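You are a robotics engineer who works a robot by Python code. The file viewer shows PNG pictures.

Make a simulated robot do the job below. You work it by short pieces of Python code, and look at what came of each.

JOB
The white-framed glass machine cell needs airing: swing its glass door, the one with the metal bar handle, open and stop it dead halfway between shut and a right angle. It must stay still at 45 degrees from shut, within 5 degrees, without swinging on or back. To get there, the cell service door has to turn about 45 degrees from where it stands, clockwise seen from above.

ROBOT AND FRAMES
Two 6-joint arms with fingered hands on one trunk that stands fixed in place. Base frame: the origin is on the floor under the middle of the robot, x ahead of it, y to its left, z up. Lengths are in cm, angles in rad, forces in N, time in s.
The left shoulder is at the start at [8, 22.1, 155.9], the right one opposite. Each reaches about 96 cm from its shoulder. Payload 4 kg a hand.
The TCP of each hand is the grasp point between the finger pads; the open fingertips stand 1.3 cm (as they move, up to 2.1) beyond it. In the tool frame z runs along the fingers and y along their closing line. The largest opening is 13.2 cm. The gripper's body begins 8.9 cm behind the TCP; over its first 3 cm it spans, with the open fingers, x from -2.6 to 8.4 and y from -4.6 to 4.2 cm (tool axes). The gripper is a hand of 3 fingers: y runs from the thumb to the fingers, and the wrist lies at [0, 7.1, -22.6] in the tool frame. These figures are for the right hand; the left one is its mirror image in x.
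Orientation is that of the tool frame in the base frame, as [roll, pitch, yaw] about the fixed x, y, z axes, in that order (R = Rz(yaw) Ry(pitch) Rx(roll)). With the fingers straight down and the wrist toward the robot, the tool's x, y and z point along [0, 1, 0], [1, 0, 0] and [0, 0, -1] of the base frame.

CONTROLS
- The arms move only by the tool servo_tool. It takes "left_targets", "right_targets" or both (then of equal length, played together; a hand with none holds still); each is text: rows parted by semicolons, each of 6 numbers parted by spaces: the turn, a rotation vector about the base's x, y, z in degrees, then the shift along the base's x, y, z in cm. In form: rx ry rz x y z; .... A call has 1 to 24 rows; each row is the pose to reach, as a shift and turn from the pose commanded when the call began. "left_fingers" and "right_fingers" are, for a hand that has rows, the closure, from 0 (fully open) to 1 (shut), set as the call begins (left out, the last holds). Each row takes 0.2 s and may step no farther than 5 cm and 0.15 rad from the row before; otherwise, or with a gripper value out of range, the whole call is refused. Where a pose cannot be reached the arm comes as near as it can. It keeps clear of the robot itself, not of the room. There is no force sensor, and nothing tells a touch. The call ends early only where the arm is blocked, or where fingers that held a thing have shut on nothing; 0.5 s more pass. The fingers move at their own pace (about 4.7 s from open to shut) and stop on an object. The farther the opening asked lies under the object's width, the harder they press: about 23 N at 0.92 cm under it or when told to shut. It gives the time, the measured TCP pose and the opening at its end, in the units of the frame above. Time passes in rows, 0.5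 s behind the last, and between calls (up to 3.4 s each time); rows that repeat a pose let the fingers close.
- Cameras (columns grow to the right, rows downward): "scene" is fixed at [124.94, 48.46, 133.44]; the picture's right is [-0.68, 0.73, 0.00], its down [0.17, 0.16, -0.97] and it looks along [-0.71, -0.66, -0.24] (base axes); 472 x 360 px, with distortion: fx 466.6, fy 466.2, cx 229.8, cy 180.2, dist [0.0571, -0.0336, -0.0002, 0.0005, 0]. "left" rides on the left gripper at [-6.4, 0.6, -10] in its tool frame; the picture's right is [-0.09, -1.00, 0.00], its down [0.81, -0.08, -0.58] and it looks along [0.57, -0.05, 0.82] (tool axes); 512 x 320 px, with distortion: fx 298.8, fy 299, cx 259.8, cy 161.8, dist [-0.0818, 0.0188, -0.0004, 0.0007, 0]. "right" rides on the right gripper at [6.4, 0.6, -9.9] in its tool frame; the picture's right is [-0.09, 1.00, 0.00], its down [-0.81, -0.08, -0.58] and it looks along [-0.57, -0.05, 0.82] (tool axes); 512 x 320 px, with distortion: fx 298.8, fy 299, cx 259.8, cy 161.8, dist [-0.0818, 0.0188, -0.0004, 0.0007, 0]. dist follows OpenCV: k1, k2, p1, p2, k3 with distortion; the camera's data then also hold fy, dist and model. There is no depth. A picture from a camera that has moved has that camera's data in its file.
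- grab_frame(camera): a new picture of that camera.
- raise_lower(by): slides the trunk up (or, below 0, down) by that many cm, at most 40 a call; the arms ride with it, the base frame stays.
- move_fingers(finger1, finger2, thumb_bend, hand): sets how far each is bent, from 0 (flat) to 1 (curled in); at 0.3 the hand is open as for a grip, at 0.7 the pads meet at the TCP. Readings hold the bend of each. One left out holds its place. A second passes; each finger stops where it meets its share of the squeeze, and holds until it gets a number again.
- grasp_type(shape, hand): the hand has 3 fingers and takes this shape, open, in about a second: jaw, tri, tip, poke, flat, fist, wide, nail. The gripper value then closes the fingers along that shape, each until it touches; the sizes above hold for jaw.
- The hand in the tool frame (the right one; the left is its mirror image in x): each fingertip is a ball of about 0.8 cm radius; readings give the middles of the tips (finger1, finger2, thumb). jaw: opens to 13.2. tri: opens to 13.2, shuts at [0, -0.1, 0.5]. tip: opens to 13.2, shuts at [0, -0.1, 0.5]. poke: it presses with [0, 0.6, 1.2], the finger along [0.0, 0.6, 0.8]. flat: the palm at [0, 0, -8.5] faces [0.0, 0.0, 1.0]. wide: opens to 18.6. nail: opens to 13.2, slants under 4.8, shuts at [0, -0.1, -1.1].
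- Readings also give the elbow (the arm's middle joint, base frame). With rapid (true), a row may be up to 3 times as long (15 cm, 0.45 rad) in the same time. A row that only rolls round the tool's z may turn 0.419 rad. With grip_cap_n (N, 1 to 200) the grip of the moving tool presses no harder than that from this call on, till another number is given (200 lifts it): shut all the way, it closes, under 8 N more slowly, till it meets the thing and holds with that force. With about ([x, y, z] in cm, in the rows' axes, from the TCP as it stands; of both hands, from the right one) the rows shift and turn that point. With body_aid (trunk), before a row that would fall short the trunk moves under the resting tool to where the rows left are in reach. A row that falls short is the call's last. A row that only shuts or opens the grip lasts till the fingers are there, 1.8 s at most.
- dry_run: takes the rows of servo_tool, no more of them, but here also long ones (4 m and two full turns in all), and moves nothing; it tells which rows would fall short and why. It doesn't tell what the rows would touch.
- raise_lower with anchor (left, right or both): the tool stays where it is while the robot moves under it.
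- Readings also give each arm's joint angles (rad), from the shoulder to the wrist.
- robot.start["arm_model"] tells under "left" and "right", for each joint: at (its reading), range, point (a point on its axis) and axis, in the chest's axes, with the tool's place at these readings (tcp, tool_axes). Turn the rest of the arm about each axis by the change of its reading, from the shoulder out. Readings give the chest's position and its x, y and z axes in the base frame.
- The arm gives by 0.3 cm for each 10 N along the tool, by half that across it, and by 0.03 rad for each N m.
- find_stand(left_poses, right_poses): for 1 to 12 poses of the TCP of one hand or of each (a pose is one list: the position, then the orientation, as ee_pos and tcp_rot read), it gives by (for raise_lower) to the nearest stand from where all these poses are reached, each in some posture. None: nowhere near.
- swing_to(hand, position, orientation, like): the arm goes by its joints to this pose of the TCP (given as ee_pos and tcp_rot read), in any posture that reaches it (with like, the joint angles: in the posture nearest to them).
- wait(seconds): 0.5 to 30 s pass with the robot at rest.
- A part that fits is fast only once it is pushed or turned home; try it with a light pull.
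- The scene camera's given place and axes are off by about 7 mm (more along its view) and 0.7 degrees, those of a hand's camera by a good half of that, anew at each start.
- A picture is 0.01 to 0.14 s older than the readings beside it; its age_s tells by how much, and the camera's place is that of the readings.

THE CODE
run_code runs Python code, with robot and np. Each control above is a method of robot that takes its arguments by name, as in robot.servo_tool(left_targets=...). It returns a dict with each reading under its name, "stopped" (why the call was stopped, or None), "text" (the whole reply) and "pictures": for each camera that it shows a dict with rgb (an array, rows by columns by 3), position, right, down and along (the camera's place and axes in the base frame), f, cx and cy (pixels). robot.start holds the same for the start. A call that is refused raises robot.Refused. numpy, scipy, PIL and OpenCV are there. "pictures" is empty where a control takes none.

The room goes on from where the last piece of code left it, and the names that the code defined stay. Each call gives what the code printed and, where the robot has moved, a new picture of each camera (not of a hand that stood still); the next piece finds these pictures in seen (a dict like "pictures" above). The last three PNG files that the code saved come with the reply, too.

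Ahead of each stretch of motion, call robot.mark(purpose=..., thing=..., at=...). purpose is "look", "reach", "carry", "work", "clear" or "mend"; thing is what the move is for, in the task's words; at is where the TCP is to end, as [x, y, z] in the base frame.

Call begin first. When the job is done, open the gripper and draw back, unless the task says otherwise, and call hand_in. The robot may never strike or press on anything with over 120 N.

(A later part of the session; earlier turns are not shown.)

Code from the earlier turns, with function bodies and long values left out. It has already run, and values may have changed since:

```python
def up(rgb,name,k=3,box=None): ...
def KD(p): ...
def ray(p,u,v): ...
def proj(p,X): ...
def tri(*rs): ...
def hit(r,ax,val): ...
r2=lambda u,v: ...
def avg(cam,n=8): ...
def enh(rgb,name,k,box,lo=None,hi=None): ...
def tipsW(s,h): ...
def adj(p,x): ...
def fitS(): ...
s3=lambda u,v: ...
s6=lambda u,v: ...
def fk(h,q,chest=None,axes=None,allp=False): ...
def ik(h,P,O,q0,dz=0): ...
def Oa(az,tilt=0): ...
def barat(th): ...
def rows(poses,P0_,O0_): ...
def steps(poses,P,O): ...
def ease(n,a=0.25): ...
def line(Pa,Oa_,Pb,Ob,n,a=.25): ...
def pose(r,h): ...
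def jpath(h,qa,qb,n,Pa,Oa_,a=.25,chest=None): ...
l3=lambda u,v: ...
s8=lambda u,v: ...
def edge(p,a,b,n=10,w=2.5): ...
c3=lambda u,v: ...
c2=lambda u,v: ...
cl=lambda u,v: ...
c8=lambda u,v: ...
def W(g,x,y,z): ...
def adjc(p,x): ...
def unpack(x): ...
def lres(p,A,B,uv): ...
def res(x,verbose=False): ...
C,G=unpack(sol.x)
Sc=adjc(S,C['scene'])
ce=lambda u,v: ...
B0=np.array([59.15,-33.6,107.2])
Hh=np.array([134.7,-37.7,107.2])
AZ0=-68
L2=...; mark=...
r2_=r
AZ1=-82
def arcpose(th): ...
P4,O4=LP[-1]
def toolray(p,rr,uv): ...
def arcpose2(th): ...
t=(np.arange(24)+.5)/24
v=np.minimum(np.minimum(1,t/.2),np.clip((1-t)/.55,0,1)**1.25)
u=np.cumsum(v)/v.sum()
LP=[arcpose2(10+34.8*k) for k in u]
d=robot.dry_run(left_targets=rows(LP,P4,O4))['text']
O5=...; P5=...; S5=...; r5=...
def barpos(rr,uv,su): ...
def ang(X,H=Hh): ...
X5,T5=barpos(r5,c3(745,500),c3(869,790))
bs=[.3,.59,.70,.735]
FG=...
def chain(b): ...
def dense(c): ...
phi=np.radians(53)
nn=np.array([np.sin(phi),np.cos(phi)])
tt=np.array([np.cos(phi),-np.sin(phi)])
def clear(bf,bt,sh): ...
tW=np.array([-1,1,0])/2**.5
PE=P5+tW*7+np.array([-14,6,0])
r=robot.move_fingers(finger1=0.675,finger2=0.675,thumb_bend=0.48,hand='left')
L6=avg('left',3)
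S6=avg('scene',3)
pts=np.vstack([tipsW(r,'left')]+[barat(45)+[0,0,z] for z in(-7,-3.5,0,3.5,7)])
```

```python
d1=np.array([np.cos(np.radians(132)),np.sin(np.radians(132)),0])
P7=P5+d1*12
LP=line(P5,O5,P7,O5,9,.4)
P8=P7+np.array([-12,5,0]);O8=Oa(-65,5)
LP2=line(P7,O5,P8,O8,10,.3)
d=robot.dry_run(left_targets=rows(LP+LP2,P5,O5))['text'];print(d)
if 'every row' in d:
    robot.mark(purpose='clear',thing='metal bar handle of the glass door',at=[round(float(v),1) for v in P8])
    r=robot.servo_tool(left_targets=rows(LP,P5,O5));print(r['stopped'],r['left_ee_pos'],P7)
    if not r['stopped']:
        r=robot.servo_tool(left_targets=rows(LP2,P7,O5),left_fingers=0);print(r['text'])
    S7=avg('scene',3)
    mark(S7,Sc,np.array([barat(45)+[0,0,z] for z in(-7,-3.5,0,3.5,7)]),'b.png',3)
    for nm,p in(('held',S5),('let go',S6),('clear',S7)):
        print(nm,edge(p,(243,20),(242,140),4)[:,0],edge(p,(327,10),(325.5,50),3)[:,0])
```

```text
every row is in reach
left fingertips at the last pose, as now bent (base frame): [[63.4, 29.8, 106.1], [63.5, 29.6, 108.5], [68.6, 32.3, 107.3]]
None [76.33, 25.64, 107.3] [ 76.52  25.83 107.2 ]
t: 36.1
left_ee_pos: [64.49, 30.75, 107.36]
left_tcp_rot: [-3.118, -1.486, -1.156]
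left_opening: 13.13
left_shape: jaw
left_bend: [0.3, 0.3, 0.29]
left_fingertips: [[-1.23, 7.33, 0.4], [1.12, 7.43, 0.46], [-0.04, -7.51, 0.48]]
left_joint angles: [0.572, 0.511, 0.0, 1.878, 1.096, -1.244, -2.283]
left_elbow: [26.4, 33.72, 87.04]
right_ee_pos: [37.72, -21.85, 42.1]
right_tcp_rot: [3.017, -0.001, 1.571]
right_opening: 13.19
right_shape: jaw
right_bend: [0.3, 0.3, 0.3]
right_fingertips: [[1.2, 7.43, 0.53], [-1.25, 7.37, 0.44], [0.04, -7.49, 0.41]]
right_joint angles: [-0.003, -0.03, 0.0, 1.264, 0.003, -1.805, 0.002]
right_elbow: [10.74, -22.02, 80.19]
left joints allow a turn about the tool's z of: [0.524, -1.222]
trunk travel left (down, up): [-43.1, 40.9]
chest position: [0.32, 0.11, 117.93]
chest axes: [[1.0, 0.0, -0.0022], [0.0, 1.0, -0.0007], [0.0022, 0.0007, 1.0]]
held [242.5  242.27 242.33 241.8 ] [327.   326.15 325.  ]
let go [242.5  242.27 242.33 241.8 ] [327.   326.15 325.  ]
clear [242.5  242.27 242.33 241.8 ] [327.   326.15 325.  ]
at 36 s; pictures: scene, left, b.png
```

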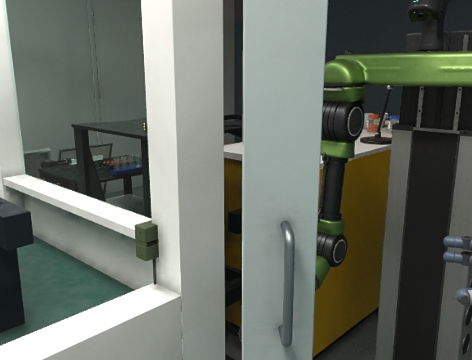

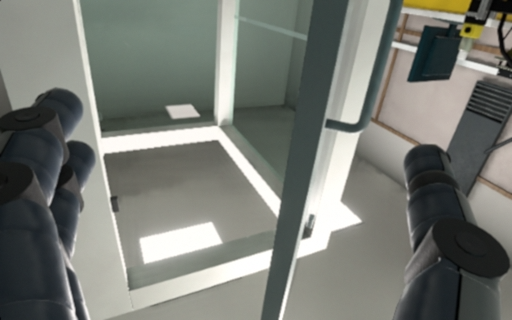

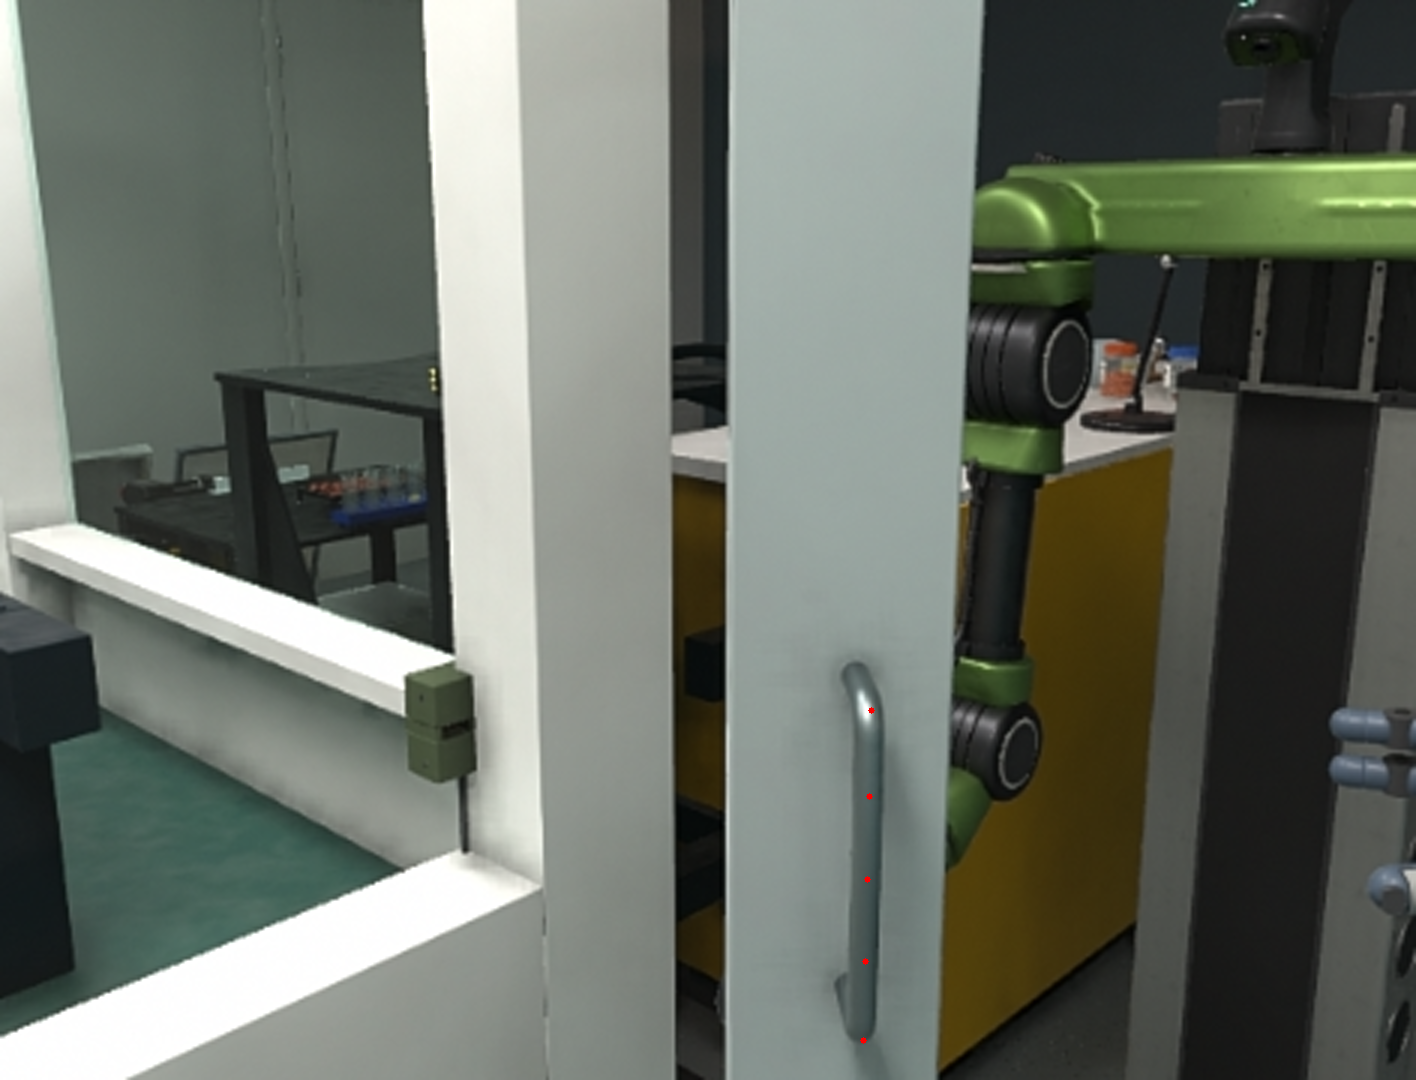

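```python
L7=avg('left',3);Lc7=adjc(L7,C['left'])
X,e=tri(ray(Lc7,383,50),ray(Sc,*c3(869,780)))
o1,d1=ray(Lc7,383,50);o2,d2=ray(Sc,*c3(869,790))
t=np.linalg.solve(np.stack([d1[:2],-d2[:2]],1),(o2-o1)[:2]);X=o1+t[0]*d1
print('bar',X,ang(X))
print('upper hinge',hit(ray(Lc7,311,226),1,-37.4),hit(ray(adjc(L6,C['left']),*c3(1028,765)),1,-37.4))
print('nearest fingertip to bar',np.linalg.norm((tipsW(r,'left')-X)[:,:2],axis=1).min())
```

```text
bar [ 84.06  18.52 105.41] (np.float64(44.88185603028872), np.float64(75.66116903669938), np.float64(75.66696226541839))
upper hinge [132.88 -37.4  191.65] [132.31 -37.4  189.6 ]
nearest fingertip to bar 19.557130511425548
at 36 s; pictures: none, as the robot has not moved
```

Request:
hand_in()

```text
Handed in.
```

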